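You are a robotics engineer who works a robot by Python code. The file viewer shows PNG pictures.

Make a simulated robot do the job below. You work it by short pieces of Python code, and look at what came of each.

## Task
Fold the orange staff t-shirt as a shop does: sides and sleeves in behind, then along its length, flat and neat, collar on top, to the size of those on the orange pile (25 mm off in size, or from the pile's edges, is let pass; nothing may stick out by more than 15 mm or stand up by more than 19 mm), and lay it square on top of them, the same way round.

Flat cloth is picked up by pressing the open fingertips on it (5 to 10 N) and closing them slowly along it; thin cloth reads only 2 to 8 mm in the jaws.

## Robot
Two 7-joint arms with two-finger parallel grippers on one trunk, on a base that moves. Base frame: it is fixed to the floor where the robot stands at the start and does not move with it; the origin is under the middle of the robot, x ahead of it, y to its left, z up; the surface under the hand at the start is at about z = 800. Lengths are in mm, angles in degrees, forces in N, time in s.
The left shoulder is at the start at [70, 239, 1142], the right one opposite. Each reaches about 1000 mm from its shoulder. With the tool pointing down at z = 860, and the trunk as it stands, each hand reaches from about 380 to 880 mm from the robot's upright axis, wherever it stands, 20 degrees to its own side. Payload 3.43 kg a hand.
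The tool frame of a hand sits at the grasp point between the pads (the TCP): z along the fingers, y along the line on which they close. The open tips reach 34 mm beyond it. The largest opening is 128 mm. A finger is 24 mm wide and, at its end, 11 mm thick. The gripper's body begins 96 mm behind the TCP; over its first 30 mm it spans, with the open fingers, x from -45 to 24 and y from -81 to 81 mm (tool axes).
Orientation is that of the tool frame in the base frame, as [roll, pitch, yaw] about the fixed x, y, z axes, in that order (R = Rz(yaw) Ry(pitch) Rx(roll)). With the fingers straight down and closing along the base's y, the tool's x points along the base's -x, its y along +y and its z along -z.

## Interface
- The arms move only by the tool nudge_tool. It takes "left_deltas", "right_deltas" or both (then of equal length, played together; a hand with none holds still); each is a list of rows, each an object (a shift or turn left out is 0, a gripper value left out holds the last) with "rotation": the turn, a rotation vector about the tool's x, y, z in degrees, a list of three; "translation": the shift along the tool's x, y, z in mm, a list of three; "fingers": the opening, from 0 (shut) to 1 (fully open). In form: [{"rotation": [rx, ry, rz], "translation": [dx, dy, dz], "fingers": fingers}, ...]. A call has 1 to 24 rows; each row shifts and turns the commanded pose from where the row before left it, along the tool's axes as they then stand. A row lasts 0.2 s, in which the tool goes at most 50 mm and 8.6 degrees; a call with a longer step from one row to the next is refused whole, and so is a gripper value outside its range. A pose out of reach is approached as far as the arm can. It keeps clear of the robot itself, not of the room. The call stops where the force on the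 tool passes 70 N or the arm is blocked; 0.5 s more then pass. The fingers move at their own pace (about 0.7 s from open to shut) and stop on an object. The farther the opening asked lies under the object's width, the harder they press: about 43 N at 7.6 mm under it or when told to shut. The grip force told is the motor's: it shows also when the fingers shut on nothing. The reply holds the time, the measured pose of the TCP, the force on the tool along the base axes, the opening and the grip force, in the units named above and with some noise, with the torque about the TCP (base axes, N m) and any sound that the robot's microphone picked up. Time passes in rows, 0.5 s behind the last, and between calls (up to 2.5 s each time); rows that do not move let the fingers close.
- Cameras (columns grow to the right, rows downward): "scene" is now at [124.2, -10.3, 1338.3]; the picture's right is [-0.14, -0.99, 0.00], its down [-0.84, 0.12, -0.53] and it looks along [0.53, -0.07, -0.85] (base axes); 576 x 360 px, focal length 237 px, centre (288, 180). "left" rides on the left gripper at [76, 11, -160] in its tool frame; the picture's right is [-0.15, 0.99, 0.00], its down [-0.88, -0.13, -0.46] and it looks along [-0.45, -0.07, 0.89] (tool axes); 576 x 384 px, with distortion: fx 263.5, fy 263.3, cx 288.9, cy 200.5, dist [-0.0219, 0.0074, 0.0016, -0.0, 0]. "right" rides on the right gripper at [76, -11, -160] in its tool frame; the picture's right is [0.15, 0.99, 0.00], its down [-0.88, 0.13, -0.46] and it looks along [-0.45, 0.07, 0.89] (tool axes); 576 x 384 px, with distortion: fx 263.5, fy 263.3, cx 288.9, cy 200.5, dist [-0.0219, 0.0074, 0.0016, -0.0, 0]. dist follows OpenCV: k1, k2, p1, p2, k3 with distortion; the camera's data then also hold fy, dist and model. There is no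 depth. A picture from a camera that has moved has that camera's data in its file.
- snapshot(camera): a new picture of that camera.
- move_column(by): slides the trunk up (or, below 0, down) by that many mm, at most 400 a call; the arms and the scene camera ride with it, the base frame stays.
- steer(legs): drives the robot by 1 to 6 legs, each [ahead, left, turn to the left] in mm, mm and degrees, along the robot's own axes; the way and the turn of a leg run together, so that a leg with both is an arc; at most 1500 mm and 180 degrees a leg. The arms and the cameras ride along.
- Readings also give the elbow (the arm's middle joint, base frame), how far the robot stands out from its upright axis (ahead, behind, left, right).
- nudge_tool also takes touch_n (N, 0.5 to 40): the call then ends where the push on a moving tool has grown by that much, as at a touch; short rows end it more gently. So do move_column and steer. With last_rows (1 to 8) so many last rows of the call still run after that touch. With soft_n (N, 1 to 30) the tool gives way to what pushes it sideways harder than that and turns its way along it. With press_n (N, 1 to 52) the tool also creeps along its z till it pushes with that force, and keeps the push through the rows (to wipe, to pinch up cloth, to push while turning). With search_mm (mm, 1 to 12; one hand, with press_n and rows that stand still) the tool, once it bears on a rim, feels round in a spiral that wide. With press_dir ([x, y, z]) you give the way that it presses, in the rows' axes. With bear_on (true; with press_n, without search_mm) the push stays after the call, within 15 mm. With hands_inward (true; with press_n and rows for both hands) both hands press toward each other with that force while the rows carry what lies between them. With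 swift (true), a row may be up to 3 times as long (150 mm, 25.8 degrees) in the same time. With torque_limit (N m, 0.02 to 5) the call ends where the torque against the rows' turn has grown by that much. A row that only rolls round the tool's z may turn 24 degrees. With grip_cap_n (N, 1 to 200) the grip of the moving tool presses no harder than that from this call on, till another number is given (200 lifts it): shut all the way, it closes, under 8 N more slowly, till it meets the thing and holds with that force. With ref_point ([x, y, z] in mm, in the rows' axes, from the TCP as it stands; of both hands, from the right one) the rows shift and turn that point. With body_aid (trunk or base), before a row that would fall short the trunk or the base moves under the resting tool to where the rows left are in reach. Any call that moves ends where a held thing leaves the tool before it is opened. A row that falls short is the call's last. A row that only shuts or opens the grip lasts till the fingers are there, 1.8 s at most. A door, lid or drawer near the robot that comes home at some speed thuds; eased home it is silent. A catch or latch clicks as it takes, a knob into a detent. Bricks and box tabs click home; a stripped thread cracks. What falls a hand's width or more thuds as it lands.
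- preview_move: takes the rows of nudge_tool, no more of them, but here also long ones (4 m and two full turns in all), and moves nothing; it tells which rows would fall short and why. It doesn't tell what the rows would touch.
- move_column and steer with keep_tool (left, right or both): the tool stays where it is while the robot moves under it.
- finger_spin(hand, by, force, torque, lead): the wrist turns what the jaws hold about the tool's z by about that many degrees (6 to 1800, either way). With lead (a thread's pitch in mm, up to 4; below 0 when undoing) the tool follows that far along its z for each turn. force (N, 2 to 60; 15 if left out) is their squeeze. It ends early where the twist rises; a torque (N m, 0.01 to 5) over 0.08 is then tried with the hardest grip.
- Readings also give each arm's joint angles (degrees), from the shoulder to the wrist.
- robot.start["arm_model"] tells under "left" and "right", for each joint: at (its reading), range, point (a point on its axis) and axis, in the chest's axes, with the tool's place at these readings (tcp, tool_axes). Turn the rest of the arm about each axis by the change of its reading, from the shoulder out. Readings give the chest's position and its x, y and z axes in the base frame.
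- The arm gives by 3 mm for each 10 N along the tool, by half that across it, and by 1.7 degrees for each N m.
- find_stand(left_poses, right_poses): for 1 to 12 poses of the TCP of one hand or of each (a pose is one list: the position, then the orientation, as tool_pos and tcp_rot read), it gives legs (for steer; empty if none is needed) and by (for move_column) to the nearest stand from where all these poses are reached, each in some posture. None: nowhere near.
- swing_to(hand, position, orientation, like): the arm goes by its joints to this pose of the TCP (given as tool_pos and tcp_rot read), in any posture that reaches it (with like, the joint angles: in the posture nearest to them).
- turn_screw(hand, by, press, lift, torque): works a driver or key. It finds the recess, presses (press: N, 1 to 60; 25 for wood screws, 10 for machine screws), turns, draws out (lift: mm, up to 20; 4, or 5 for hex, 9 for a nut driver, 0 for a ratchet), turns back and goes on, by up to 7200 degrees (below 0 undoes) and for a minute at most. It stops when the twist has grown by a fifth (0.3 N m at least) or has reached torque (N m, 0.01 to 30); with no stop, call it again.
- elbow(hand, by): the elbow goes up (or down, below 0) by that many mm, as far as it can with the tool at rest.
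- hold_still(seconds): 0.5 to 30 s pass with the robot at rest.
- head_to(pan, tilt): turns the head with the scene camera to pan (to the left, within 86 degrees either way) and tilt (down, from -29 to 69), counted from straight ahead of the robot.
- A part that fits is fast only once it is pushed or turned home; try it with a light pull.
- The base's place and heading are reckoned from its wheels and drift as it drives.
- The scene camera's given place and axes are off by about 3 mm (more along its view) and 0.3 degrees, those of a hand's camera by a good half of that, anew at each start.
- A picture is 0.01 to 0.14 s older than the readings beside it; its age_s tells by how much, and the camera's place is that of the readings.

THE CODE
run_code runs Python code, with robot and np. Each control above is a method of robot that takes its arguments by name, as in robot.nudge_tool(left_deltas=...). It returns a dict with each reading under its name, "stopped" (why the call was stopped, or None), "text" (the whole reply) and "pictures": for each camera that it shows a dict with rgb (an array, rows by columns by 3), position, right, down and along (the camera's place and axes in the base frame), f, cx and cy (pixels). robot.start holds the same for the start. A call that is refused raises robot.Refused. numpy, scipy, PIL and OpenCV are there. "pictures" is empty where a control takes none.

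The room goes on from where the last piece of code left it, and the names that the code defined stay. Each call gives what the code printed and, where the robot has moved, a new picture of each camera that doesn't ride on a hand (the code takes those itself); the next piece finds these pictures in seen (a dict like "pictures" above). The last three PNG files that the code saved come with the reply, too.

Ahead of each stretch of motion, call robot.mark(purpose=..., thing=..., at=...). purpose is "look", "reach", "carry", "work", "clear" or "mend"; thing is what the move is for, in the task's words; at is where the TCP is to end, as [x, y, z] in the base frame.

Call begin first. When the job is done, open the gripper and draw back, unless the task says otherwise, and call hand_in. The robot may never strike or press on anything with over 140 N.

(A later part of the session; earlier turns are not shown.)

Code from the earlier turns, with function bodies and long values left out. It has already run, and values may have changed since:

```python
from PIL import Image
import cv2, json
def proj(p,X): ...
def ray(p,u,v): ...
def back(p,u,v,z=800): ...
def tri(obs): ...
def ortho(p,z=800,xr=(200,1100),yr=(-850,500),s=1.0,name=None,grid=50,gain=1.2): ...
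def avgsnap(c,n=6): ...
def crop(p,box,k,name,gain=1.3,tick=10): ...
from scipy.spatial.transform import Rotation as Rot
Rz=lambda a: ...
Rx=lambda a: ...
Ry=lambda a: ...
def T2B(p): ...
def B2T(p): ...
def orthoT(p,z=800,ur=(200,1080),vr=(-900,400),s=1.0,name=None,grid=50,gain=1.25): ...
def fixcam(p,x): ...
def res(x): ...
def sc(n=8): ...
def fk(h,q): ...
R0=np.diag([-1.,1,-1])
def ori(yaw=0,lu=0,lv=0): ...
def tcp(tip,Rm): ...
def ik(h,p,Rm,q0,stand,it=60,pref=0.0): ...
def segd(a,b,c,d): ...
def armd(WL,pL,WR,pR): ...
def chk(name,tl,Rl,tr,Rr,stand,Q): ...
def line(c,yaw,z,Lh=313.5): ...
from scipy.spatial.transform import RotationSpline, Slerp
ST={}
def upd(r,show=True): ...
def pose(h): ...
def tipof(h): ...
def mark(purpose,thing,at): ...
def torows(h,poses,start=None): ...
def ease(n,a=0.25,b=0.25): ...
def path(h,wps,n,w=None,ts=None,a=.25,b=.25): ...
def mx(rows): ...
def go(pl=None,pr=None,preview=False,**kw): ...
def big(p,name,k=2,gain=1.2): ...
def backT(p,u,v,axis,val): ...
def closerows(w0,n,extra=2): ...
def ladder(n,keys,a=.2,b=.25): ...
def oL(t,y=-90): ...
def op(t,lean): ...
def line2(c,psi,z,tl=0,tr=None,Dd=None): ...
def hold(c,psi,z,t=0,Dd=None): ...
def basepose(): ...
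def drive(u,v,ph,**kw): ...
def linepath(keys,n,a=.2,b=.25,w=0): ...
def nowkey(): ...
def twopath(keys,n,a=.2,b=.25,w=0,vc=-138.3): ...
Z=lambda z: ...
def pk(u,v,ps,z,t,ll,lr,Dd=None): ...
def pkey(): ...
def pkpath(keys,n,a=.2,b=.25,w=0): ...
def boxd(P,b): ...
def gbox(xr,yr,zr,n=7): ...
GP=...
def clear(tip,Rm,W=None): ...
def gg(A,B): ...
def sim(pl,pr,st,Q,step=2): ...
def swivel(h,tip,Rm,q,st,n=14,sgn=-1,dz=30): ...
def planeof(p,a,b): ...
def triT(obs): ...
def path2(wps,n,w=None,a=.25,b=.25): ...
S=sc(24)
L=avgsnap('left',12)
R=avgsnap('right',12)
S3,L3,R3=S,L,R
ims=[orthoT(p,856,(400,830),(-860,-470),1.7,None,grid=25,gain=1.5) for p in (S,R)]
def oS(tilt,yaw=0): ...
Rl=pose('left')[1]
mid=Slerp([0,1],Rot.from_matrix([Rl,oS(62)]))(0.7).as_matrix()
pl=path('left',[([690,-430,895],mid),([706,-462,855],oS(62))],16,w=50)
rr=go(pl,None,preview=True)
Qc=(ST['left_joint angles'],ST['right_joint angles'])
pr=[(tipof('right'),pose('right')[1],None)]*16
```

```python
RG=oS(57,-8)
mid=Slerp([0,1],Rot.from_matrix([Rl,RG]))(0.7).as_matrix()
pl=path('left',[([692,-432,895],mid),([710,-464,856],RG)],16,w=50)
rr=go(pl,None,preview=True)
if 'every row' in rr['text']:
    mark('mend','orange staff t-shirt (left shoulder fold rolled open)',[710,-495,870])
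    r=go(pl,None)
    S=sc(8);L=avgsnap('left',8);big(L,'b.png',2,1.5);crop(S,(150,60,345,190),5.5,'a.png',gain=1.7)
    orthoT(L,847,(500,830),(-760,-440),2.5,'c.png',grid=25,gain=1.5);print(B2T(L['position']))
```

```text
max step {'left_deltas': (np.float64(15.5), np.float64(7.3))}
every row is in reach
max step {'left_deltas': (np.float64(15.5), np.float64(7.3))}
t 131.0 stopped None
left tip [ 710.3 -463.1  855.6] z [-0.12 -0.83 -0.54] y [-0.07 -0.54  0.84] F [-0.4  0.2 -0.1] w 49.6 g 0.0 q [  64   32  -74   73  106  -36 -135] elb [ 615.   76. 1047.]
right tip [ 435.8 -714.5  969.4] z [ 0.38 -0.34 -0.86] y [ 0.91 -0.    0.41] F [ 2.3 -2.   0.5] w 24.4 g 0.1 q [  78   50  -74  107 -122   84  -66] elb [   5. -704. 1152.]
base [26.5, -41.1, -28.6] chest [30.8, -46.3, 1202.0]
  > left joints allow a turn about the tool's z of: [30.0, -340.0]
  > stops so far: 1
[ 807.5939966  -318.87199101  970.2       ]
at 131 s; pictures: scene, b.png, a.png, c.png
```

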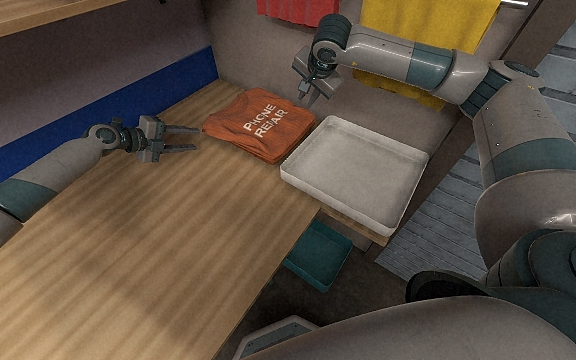

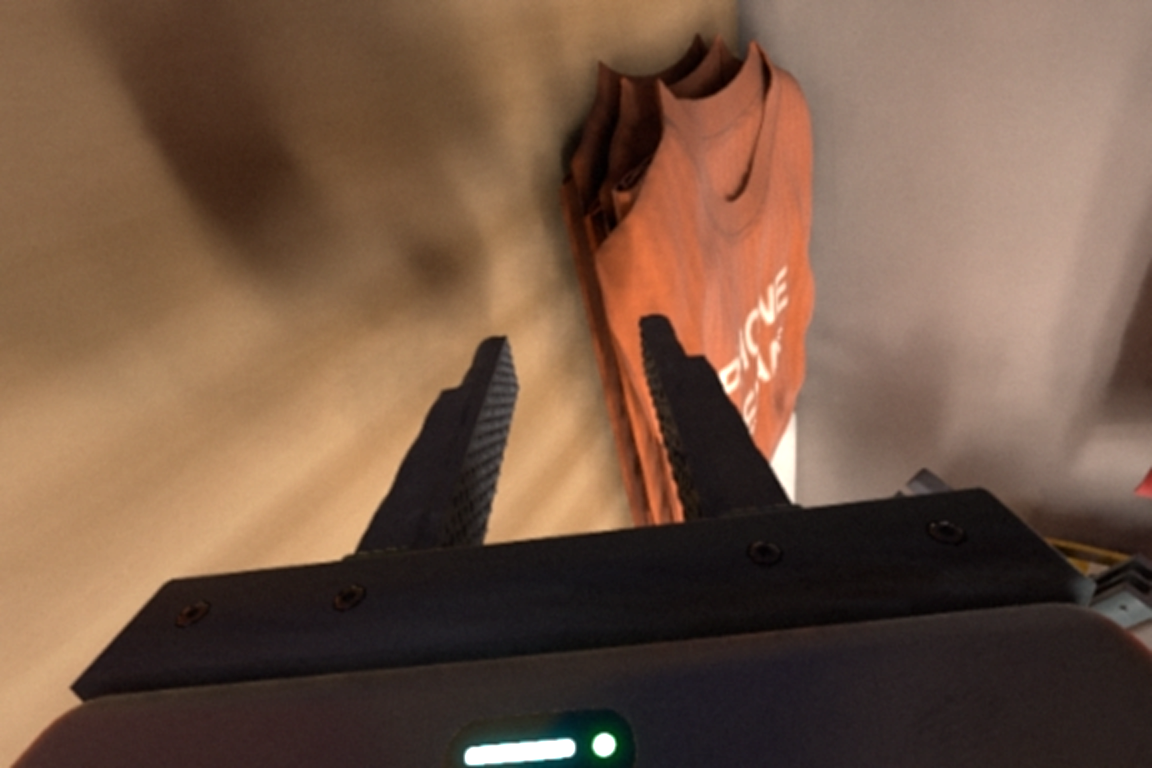

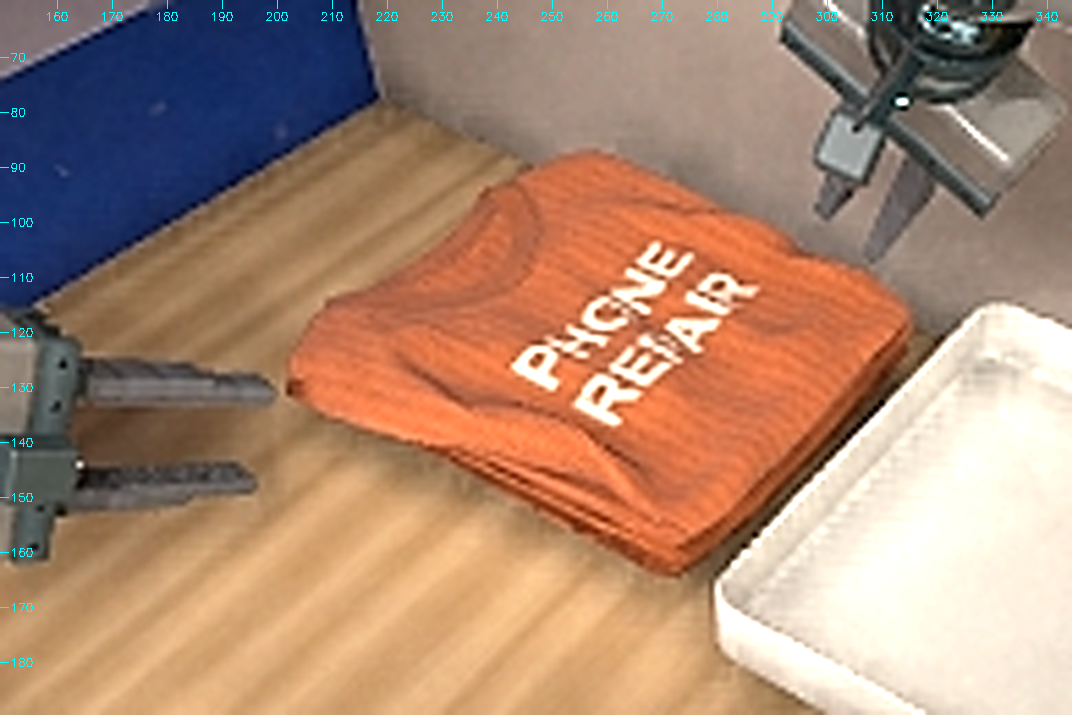

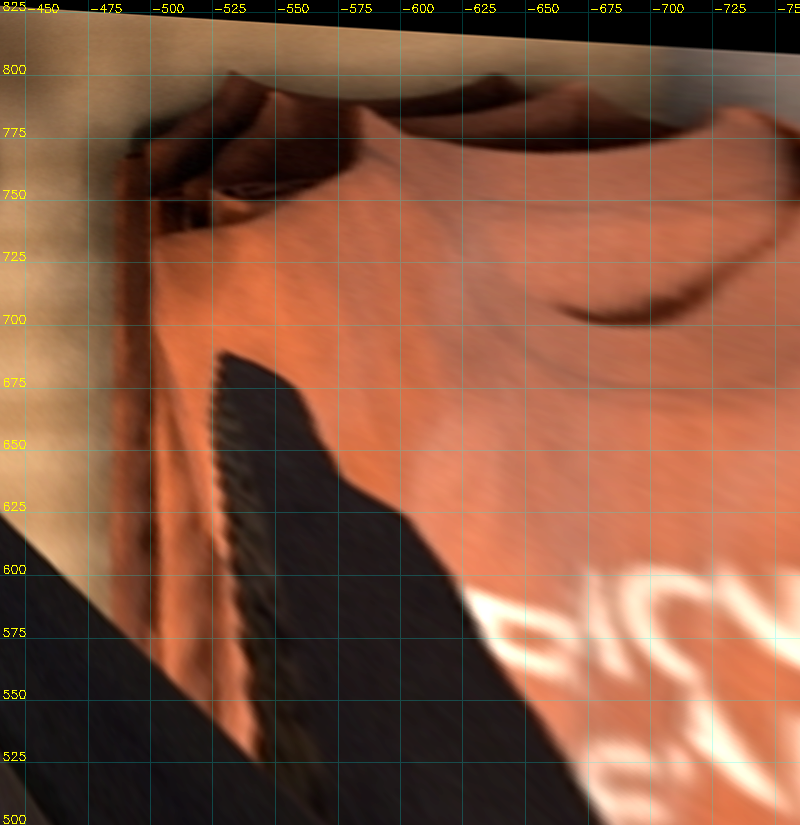

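```python
L=avgsnap('left',24);S=sc(16);L4=L
im=L['rgb'][5:200,265:420].astype(float)/255
im=cv2.resize((im**0.6*255).astype(np.uint8),None,fx=5.5,fy=5.5,interpolation=cv2.INTER_CUBIC)
for u in range(270,420,10): cv2.putText(im,str(u),(int((u-265+.5)*5.5)-12,14),0,.38,(0,255,255),1)
for v in range(10,200,10): cv2.putText(im,str(v),(2,int((v-5+.5)*5.5)+4),0,.38,(0,255,255),1)
Image.fromarray(im).save('a.png')
print('corner',triT([(L4,297.5,127),(L3,359.5,163.5)]),triT([(L4,297.5,127),(S,201.8,127.5)]))
print('collar tip B',triT([(L4,329.5,39),(L3,388.5,197.5)]))
print('collar tip A',triT([(L4,376,20),(R3,455,103.5)]))
```

```text
corner (array([ 733., -507.,  845.]), [array([ 0.9, -0.5]), array([-0.4, -0.6])]) (array([ 734., -511.,  848.]), [array([ 5.5, -3.3]), array([-0.1,  1.6])])
collar tip B (array([ 786., -597.,  841.]), [array([-0.9,  0.7]), array([0.5, 0.5])])
collar tip A (array([ 785., -745.,  840.]), [array([-3.1,  2.5]), array([2.1, 1.9])])
at 131 s; pictures: a.png
```

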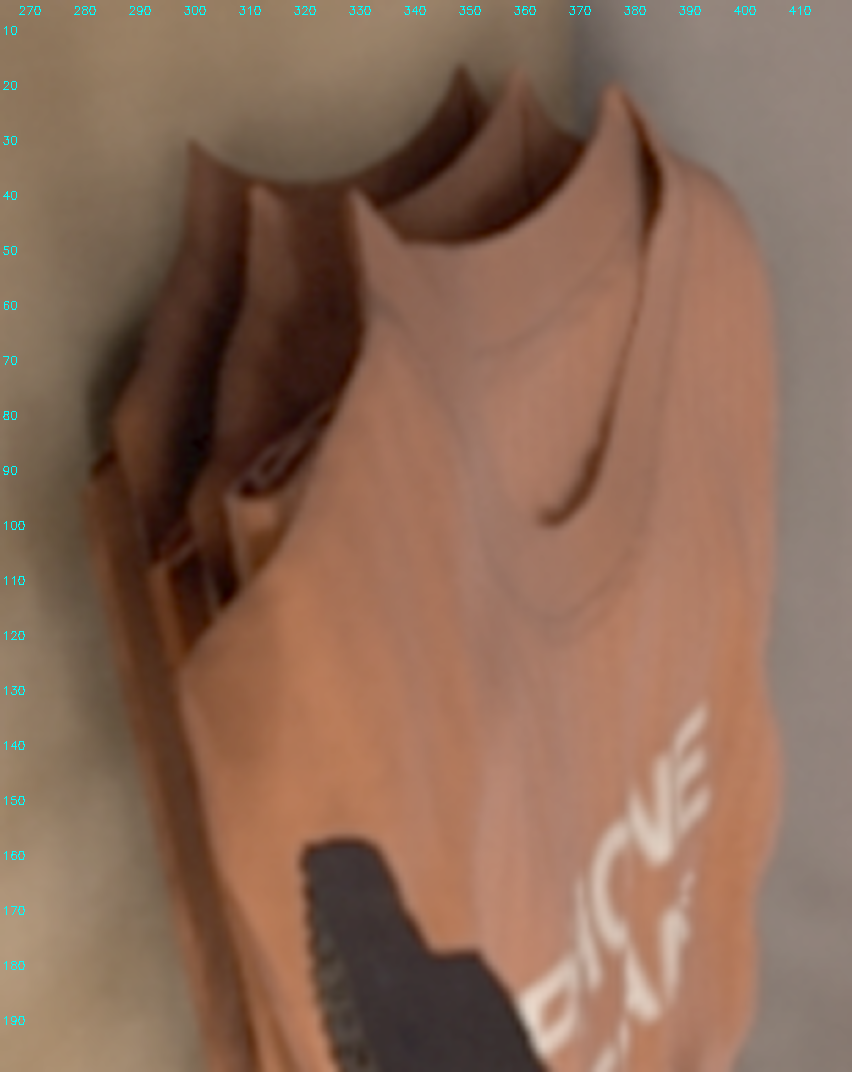

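```python
import inspect
S5=sc(6); L5=avgsnap('left',6); R5=avgsnap('right',6)
big(S5,'a.png',2,1.0); big(L5,'b.png',2,1.0); big(R5,'c.png',2,1.0)
print(tipof('left'),tipof('right'))
```

```text
[ 710.25980867 -463.11712595  855.63209683] [ 435.75549662 -714.51793771  969.42312843]
at 131 s; pictures: a.png, b.png, c.png
```

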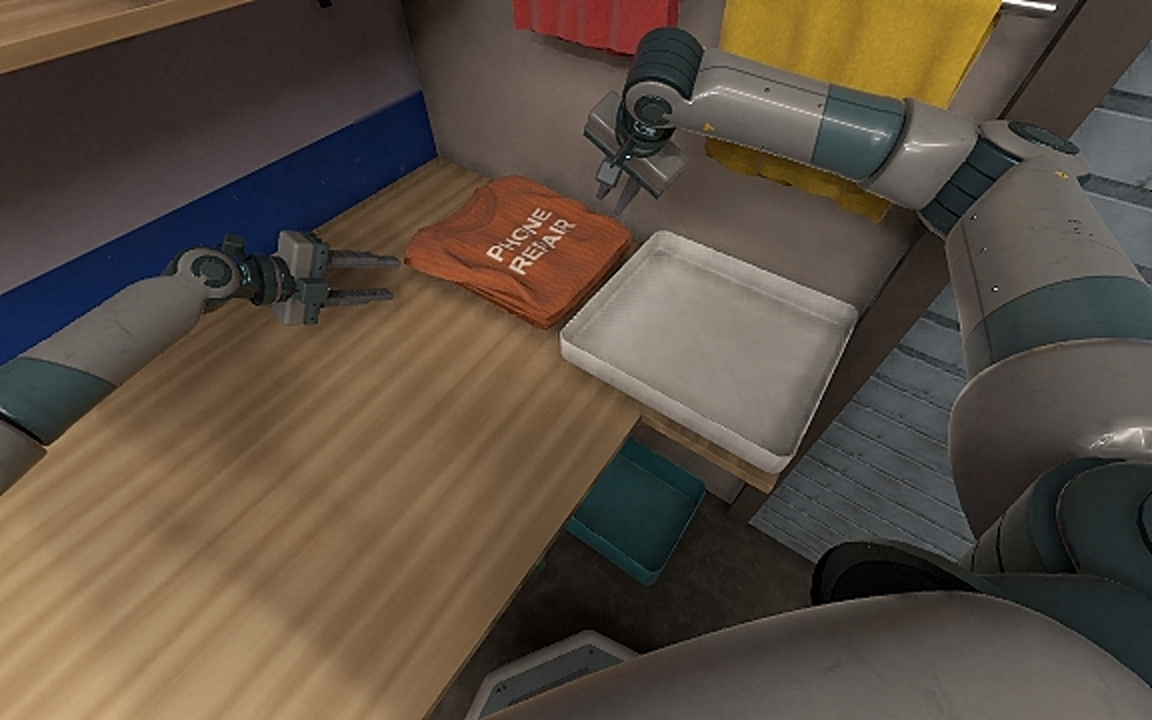

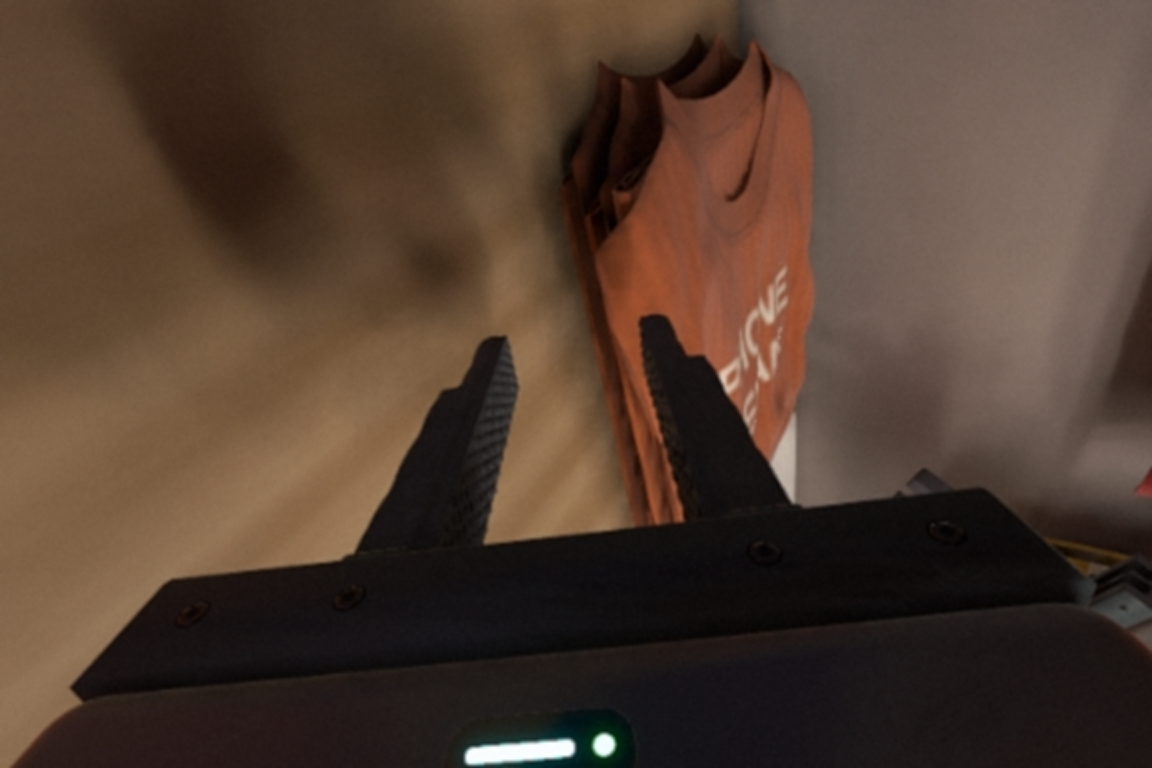

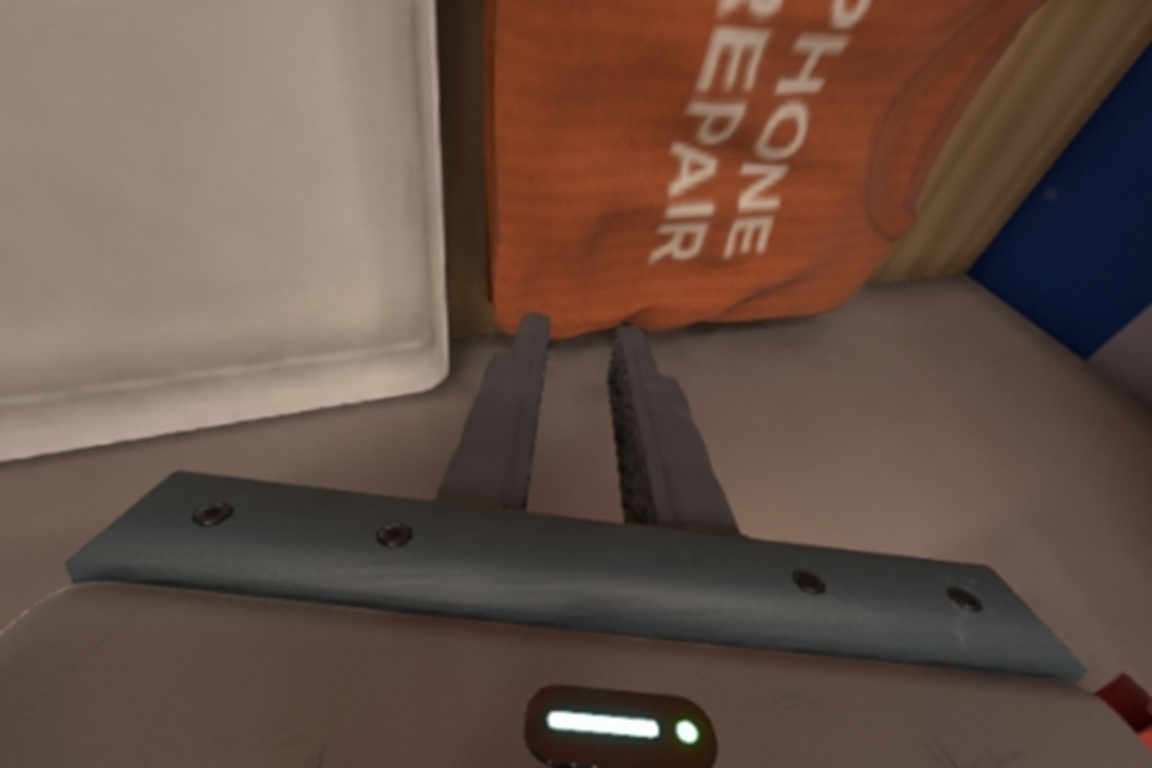

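```python
S5=sc(12); L5=avgsnap('left',12)
crop(S5,(190,75,330,175),8,'a.png',1.5)
crop(L5,(260,5,420,270),4,'b.png',1.8)
orthoT(S5,850,(380,850),(-870,-440),2.0,'c.png',grid=50,gain=1.5)
```

```text
at 131 s; pictures: a.png, b.png, c.png
```

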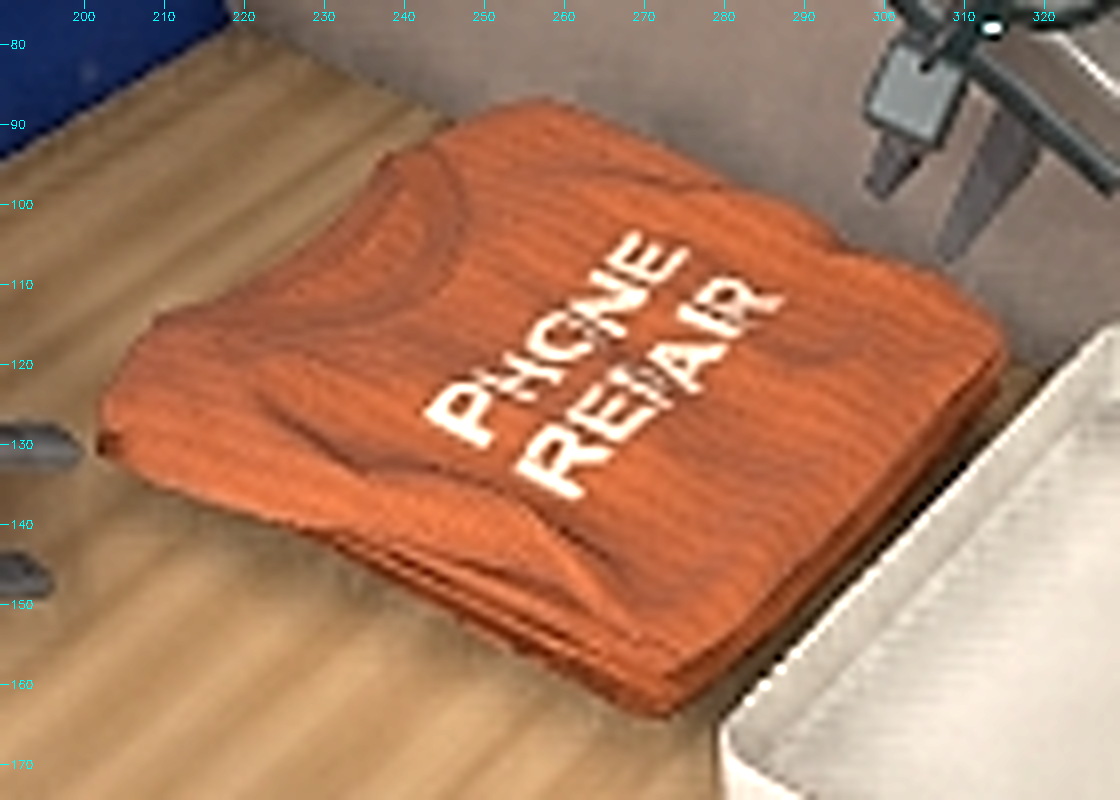

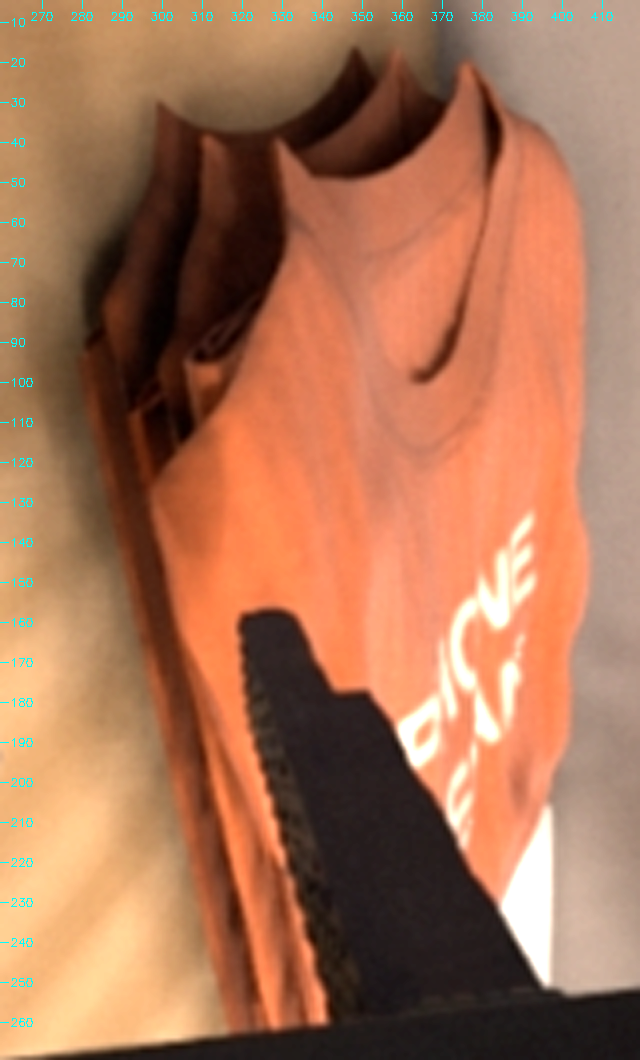

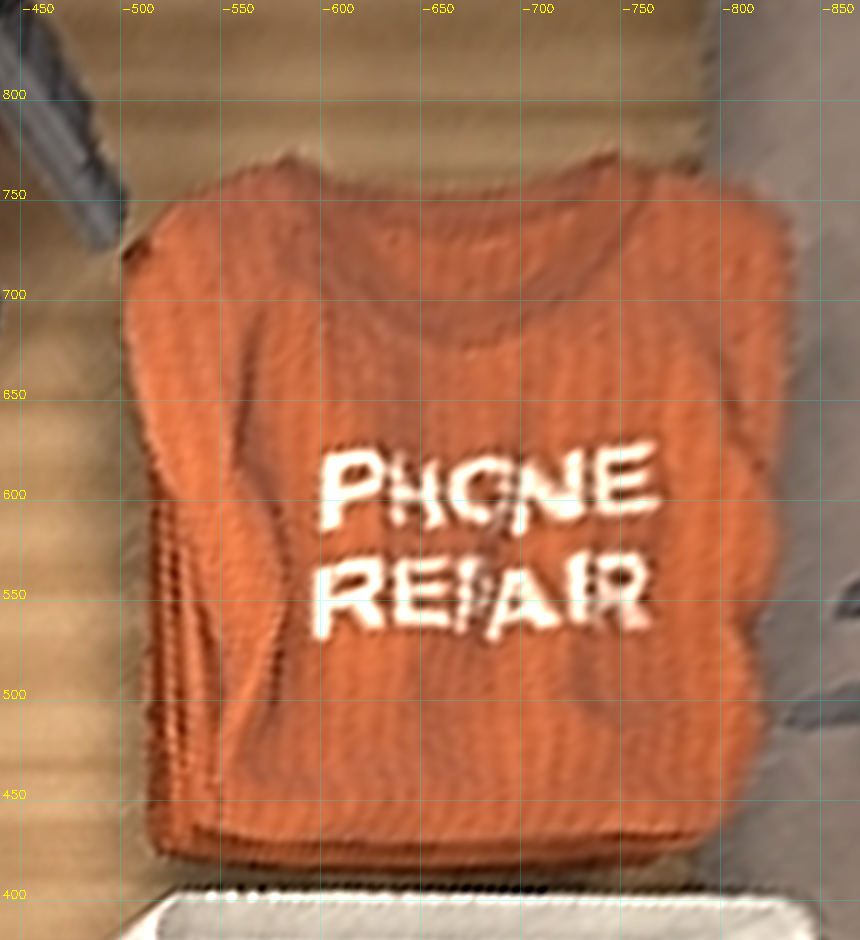

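```python
RG=oS(57,-8)
print(np.round(RG,2))
pl=path('left',[((706,-527,848),RG)],4,56)
n=6
for i in range(n):
    s=(i+1)/n
    pl.append((np.array([706,-527-3*s,848+12*s]),RG,56*(1-s)))
pl+= [(np.array([706,-530,860.]),RG,0)]*2
r=go(pl,None,preview=True)
```

```text
[[ 0.99 -0.08 -0.12]
 [-0.14 -0.54 -0.83]
 [ 0.    0.84 -0.54]]
max step {'left_deltas': (np.float64(19.5), np.float64(0.0))}
every row is in reach
at 131 s; pictures: scene
```

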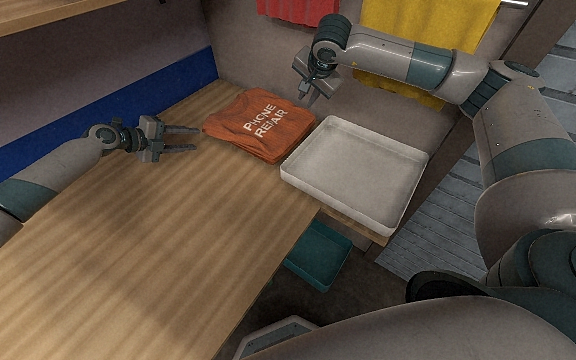

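```python
mark('mend','orange staff t-shirt: overhanging left shoulder fold',tcp(np.array([706,-530,860.]),RG))
r=go(pl[:4],None)
L6=avgsnap('left',6);S6=sc(6)
crop(L6,(200,0,460,280),3.5,'b.png',1.8)
crop(S6,(170,75,330,175),7,'a.png',1.5)
```

```text
max step {'left_deltas': (np.float64(19.5), np.float64(0.0))}
t 132.6 stopped None
left tip [ 705.7 -527.7  847.5] z [-0.12 -0.83 -0.54] y [-0.07 -0.54  0.84] F [0.4 0.2 0.4] w 55.9 g 0.0 q [  66   23  -75   62  107  -36 -138] elb [ 603.    8. 1045.]
right tip [ 435.6 -714.7  969.3] z [ 0.38 -0.34 -0.86] y [ 0.91 -0.    0.41] F [ 1.6 -2.   0.7] w 24.4 g 0.1 q [  78   50  -73  107 -122   84  -66] elb [   5. -704. 1152.]
base [26.5, -41.1, -28.6] chest [30.8, -46.6, 1201.5]
  > left joints allow a turn about the tool's z of: [30.0, -340.0]
  > stops so far: 1
at 133 s; pictures: scene, b.png, a.png
```

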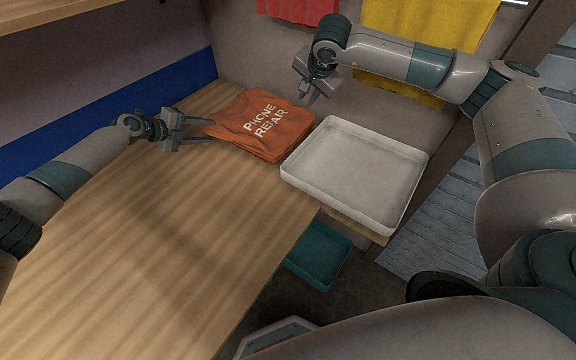

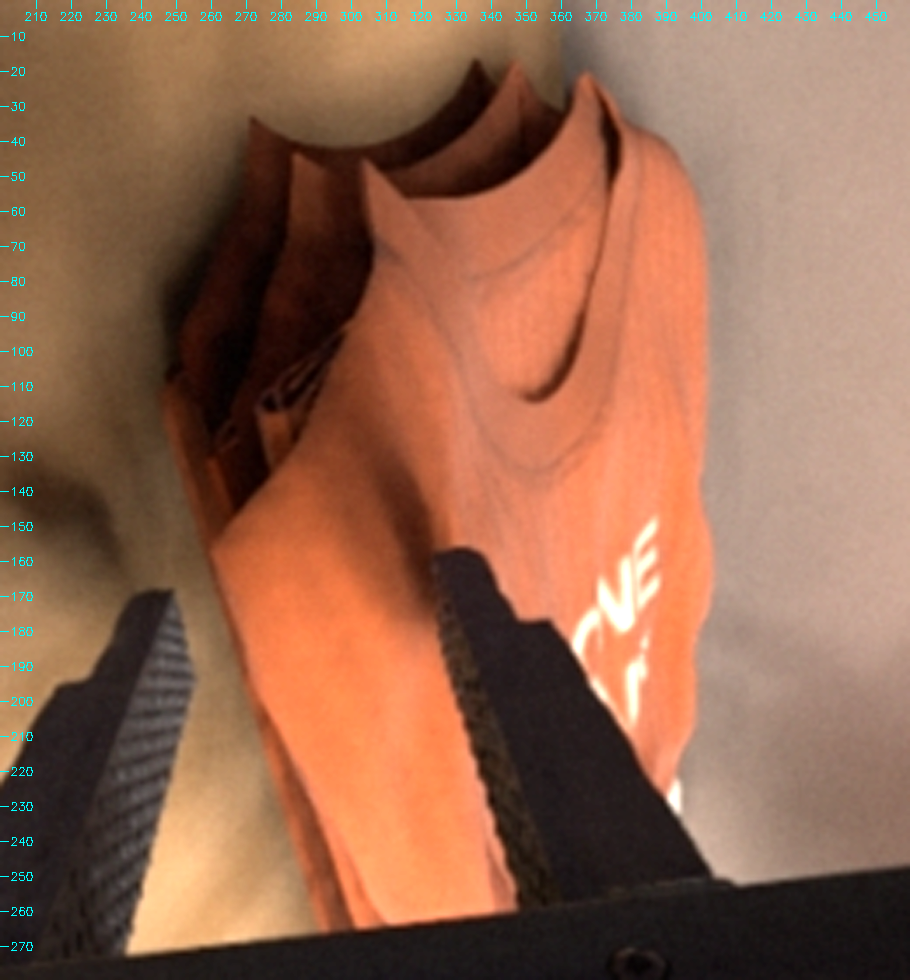

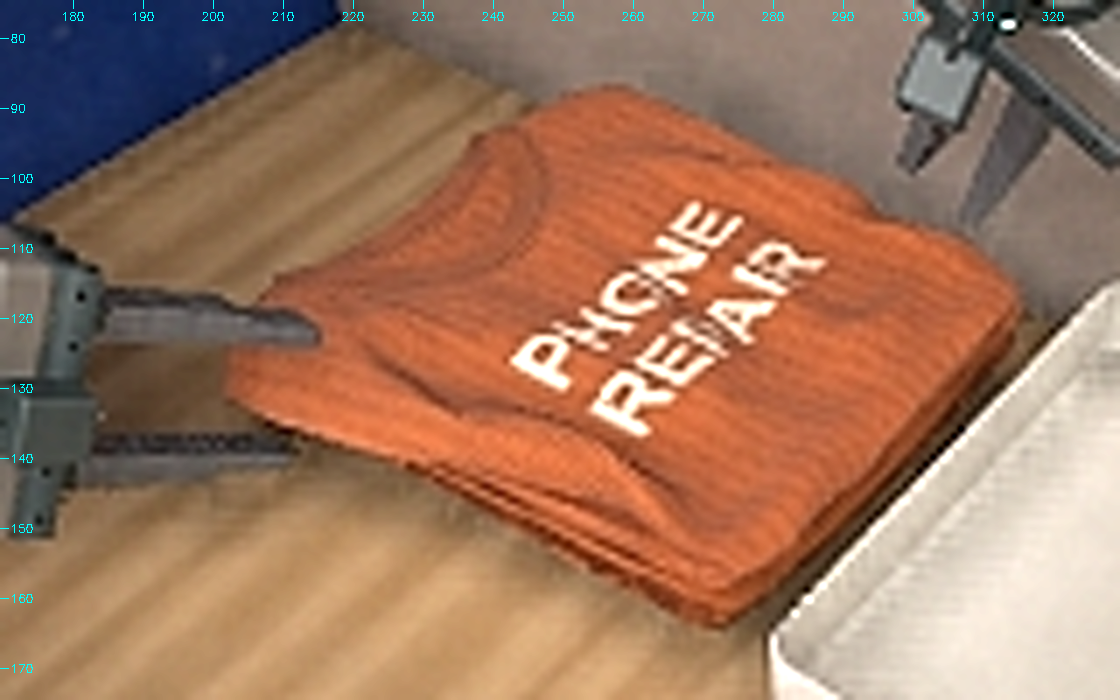

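```python
print('corner',triT([(L5,297.5,129),(L6,260.5,157.5)]))
print('collar tip L',triT([(L5,329,38.5),(L6,304,45)]))
print('pile2 tip L',triT([(L5,311,37.5),(L6,284.5,43)]))
print('pile1 tip L',triT([(L5,299.5,30),(L6,272,33)]))
print('hem corner',triT([(L5,306,94),(L6,273.5,116)]))
print('pile2 hem corner',triT([(L5,292,108),(L6,259,130)]))
print('pile1 hem corner',triT([(L5,280.5,92),(L6,246.5,111)]))
for zz in (835,840,845,850): print(zz,np.round(backT(S6,202,131,2,zz)),np.round(backT(L6,260.5,157.5,2,zz)))
```

```text
corner (array([ 729., -510.,  841.]), [array([-0.4, -0.5]), array([0.5, 0.6])])
collar tip L (array([ 788., -589.,  845.]), [array([0.1, 0.5]), array([-0.1, -0.6])])
pile2 tip L (array([ 791., -603.,  819.]), [array([0.1, 0.4]), array([-0.1, -0.4])])
pile1 tip L (array([ 800., -615.,  800.]), [array([0. , 0.1]), array([-0.1, -0.1])])
hem corner (array([ 752., -533.,  843.]), [array([0.4, 0.6]), array([-0.5, -0.8])])
pile2 hem corner (array([ 739., -538.,  821.]), [array([0.1, 0.2]), array([-0.2, -0.2])])
pile1 hem corner (array([ 753., -546.,  806.]), [array([0.4, 0.7]), array([-0.5, -0.8])])
835 [ 738. -512.  835.] [ 727. -516.  835.]
840 [ 733. -509.  840.] [ 730. -511.  840.]
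845 [ 727. -505.  845.] [ 733. -505.  845.]
850 [ 722. -502.  850.] [ 736. -500.  850.]
at 133 s; pictures: none, as the robot has not moved
```

```python
pl=[]
n=6
for i in range(n):
    s=(i+1)/n
    pl.append((np.array([706,-528-6*s,847.5+11*s]),RG,56*(1-s)))
pl+= [(np.array([706,-534,858.5]),RG,0)]*2
r=go(pl,None)
L7=avgsnap('left',6);S7=sc(6)
crop(L7,(200,0,460,280),3.5,'b.png',1.8)
crop(S7,(170,75,330,175),7,'a.png',1.5)
```

```text
max step {'left_deltas': (np.float64(2.3), np.float64(0.2))}
t 134.4 stopped None
left tip [ 705.6 -533.6  858.6] z [-0.12 -0.83 -0.55] y [-0.08 -0.54  0.84] F [-0.1  0.2  1.2] w 4.4 g 37.5 q [  67   22  -76   62  106  -37 -136] elb [ 604.    3. 1053.]
right tip [ 435.7 -714.7  969.3] z [ 0.38 -0.34 -0.86] y [ 0.91 -0.    0.41] F [ 1.8 -2.1  0.9] w 24.4 g 0.0 q [  78   50  -73  107 -122   84  -66] elb [   5. -704. 1152.]
base [26.5, -41.1, -28.6] chest [30.8, -46.7, 1201.5]
  > left joints allow a turn about the tool's z of: [30.0, -340.0]
  > stops so far: 1
at 134 s; pictures: scene, b.png, a.png
```

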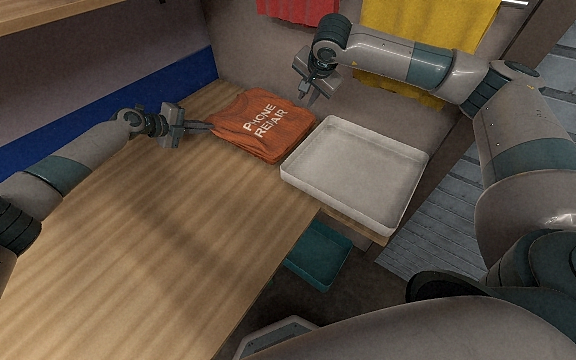

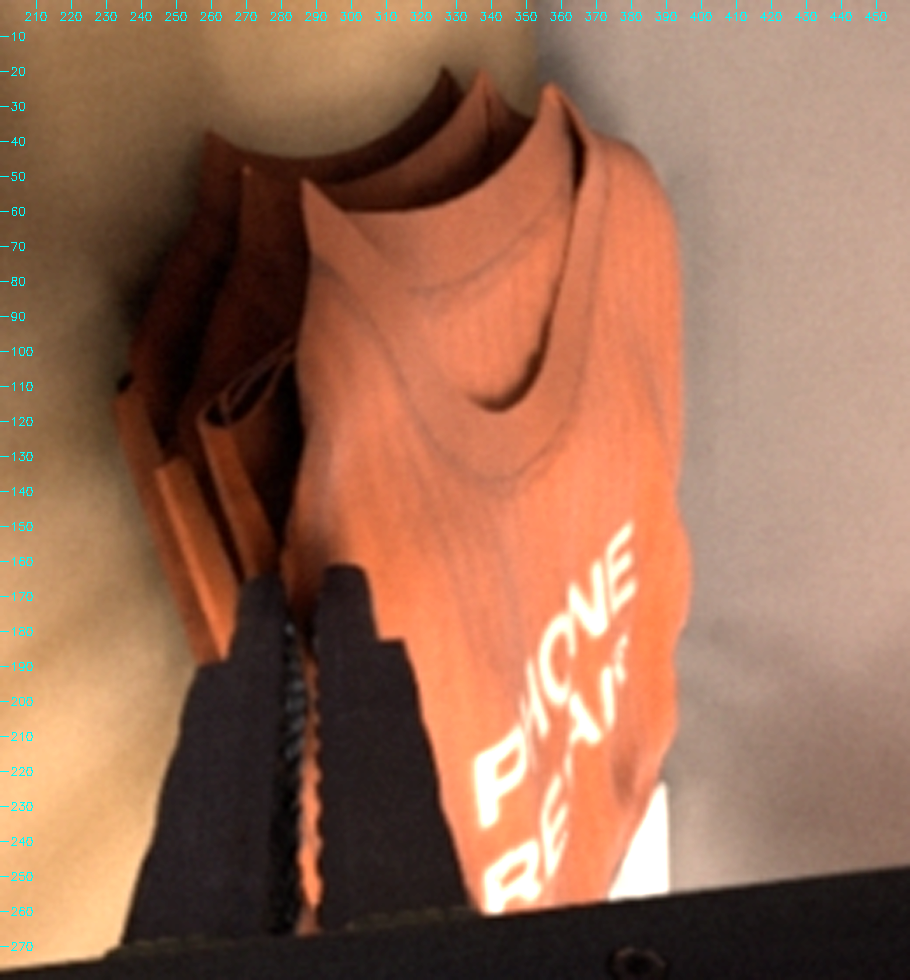

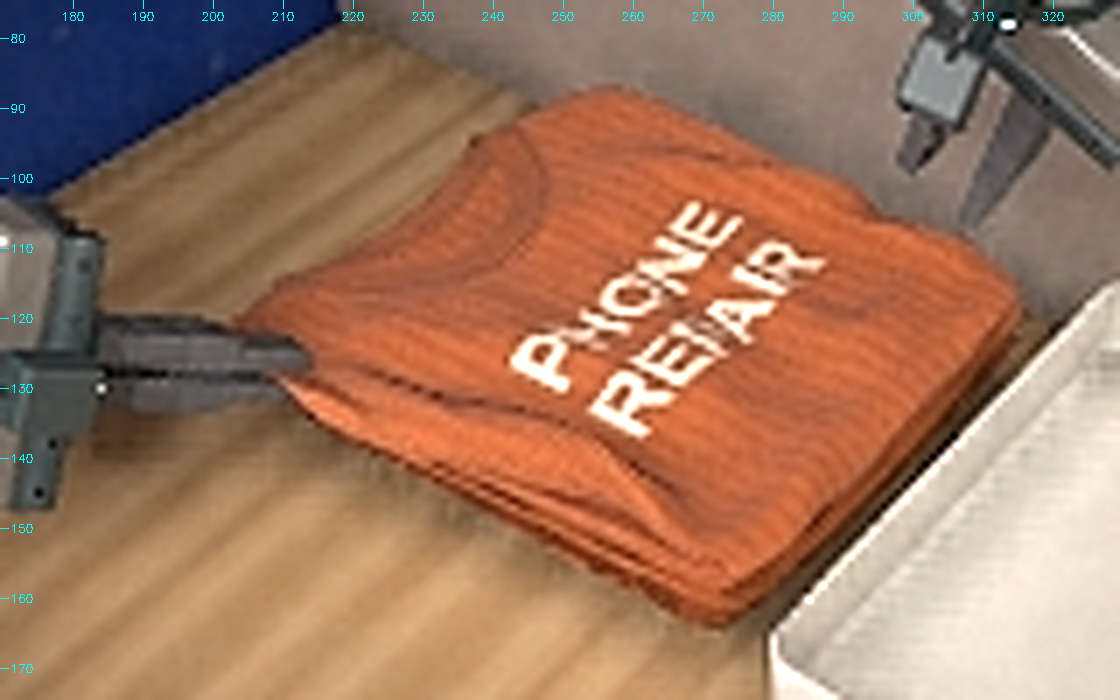

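```python
RG2=oS(58,-13)
mark('mend','orange staff t-shirt: push the left fold in',tcp(np.array([700,-600,862.]),RG2))
pl=path('left',[((704,-570,862),RG2)],5,0)
r=go(pl,None,preview=True)
r=go(pl,None)
L8=avgsnap('left',6);S8=sc(6);R8=avgsnap('right',4)
crop(L8,(200,0,460,280),3.5,'b.png',1.8)
crop(S8,(170,75,330,175),7,'a.png',1.5)
big(R8,'c.png',1.5,1.3)
```

```text
max step {'left_deltas': (np.float64(8.9), np.float64(1.2))}
every row is in reach
max step {'left_deltas': (np.float64(8.9), np.float64(1.2))}
t 135.8 stopped None
left tip [ 704.5 -569.7  862.2] z [-0.19 -0.83 -0.53] y [-0.12 -0.51  0.85] F [-0.6  0.9  2.1] w 4.4 g 37.8 q [  67   15  -69   48  112  -44 -151] elb [ 584.  -51. 1049.]
right tip [ 435.5 -714.9  969.3] z [ 0.38 -0.34 -0.86] y [ 0.91 -0.    0.41] F [ 2.  -2.7  0.4] w 24.4 g 0.1 q [  78   50  -73  107 -122   84  -66] elb [   5. -704. 1152.]
base [26.5, -41.1, -28.6] chest [30.6, -46.9, 1201.5]
  > left joints allow a turn about the tool's z of: [20.0, -340.0]
  > stops so far: 1
at 136 s; pictures: scene, b.png, a.png, c.png
```

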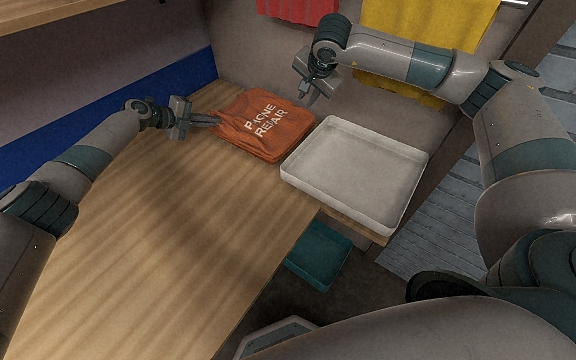

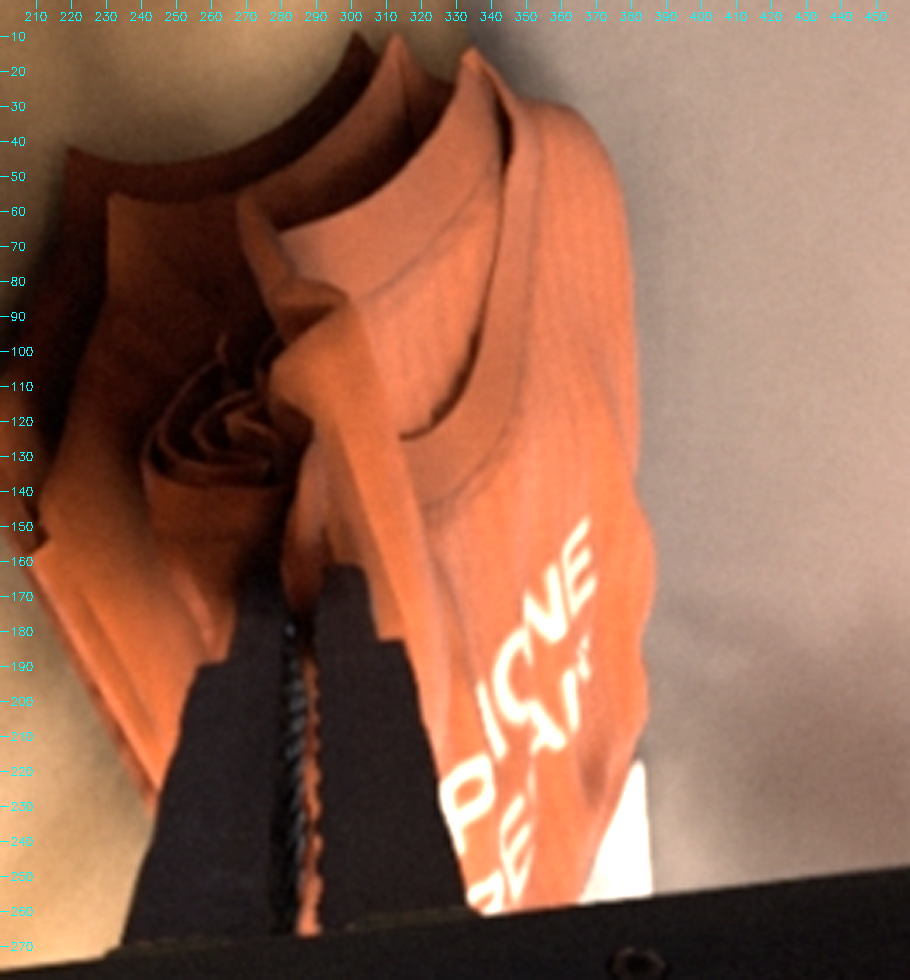

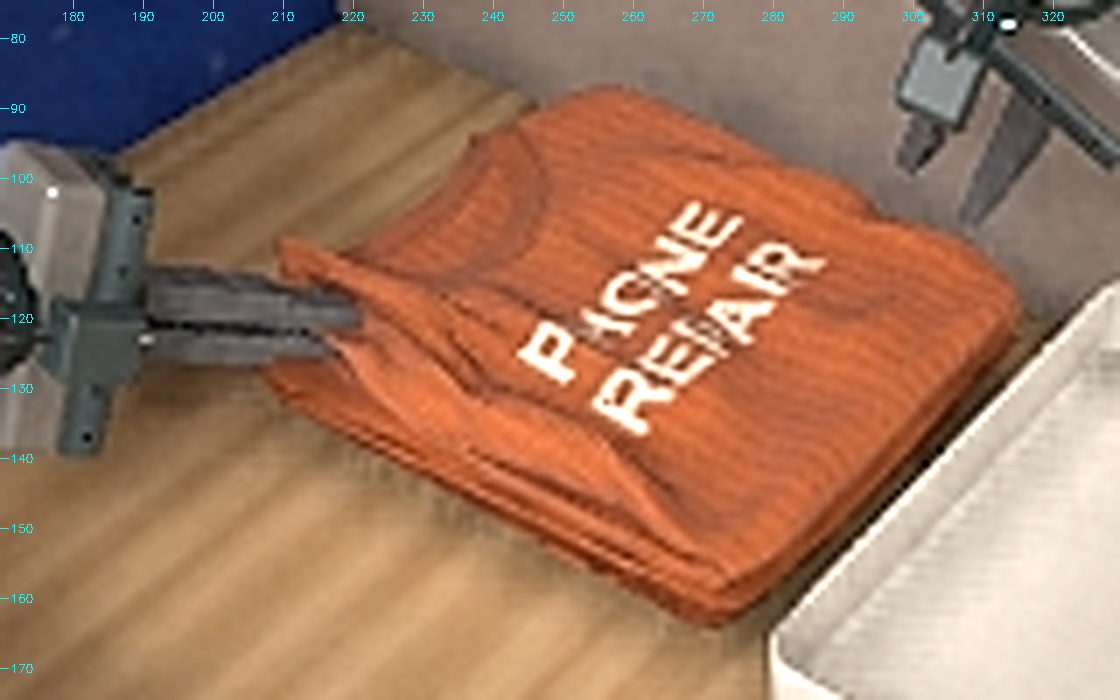

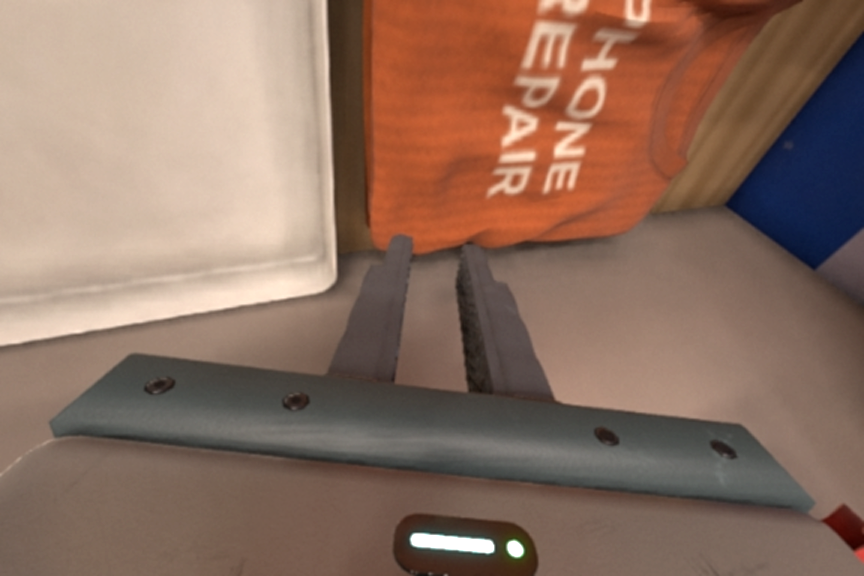

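```python
L8=avgsnap('left',16)
crop(L8,(205,40,335,200),7,'b.png',2.6)
crop(L7,(220,40,335,200),7,'a.png',2.4)
S8=sc(16)
crop(S8,(195,95,285,170),12,'c.png',1.6)
```

```text
at 136 s; pictures: b.png, a.png, c.png
```

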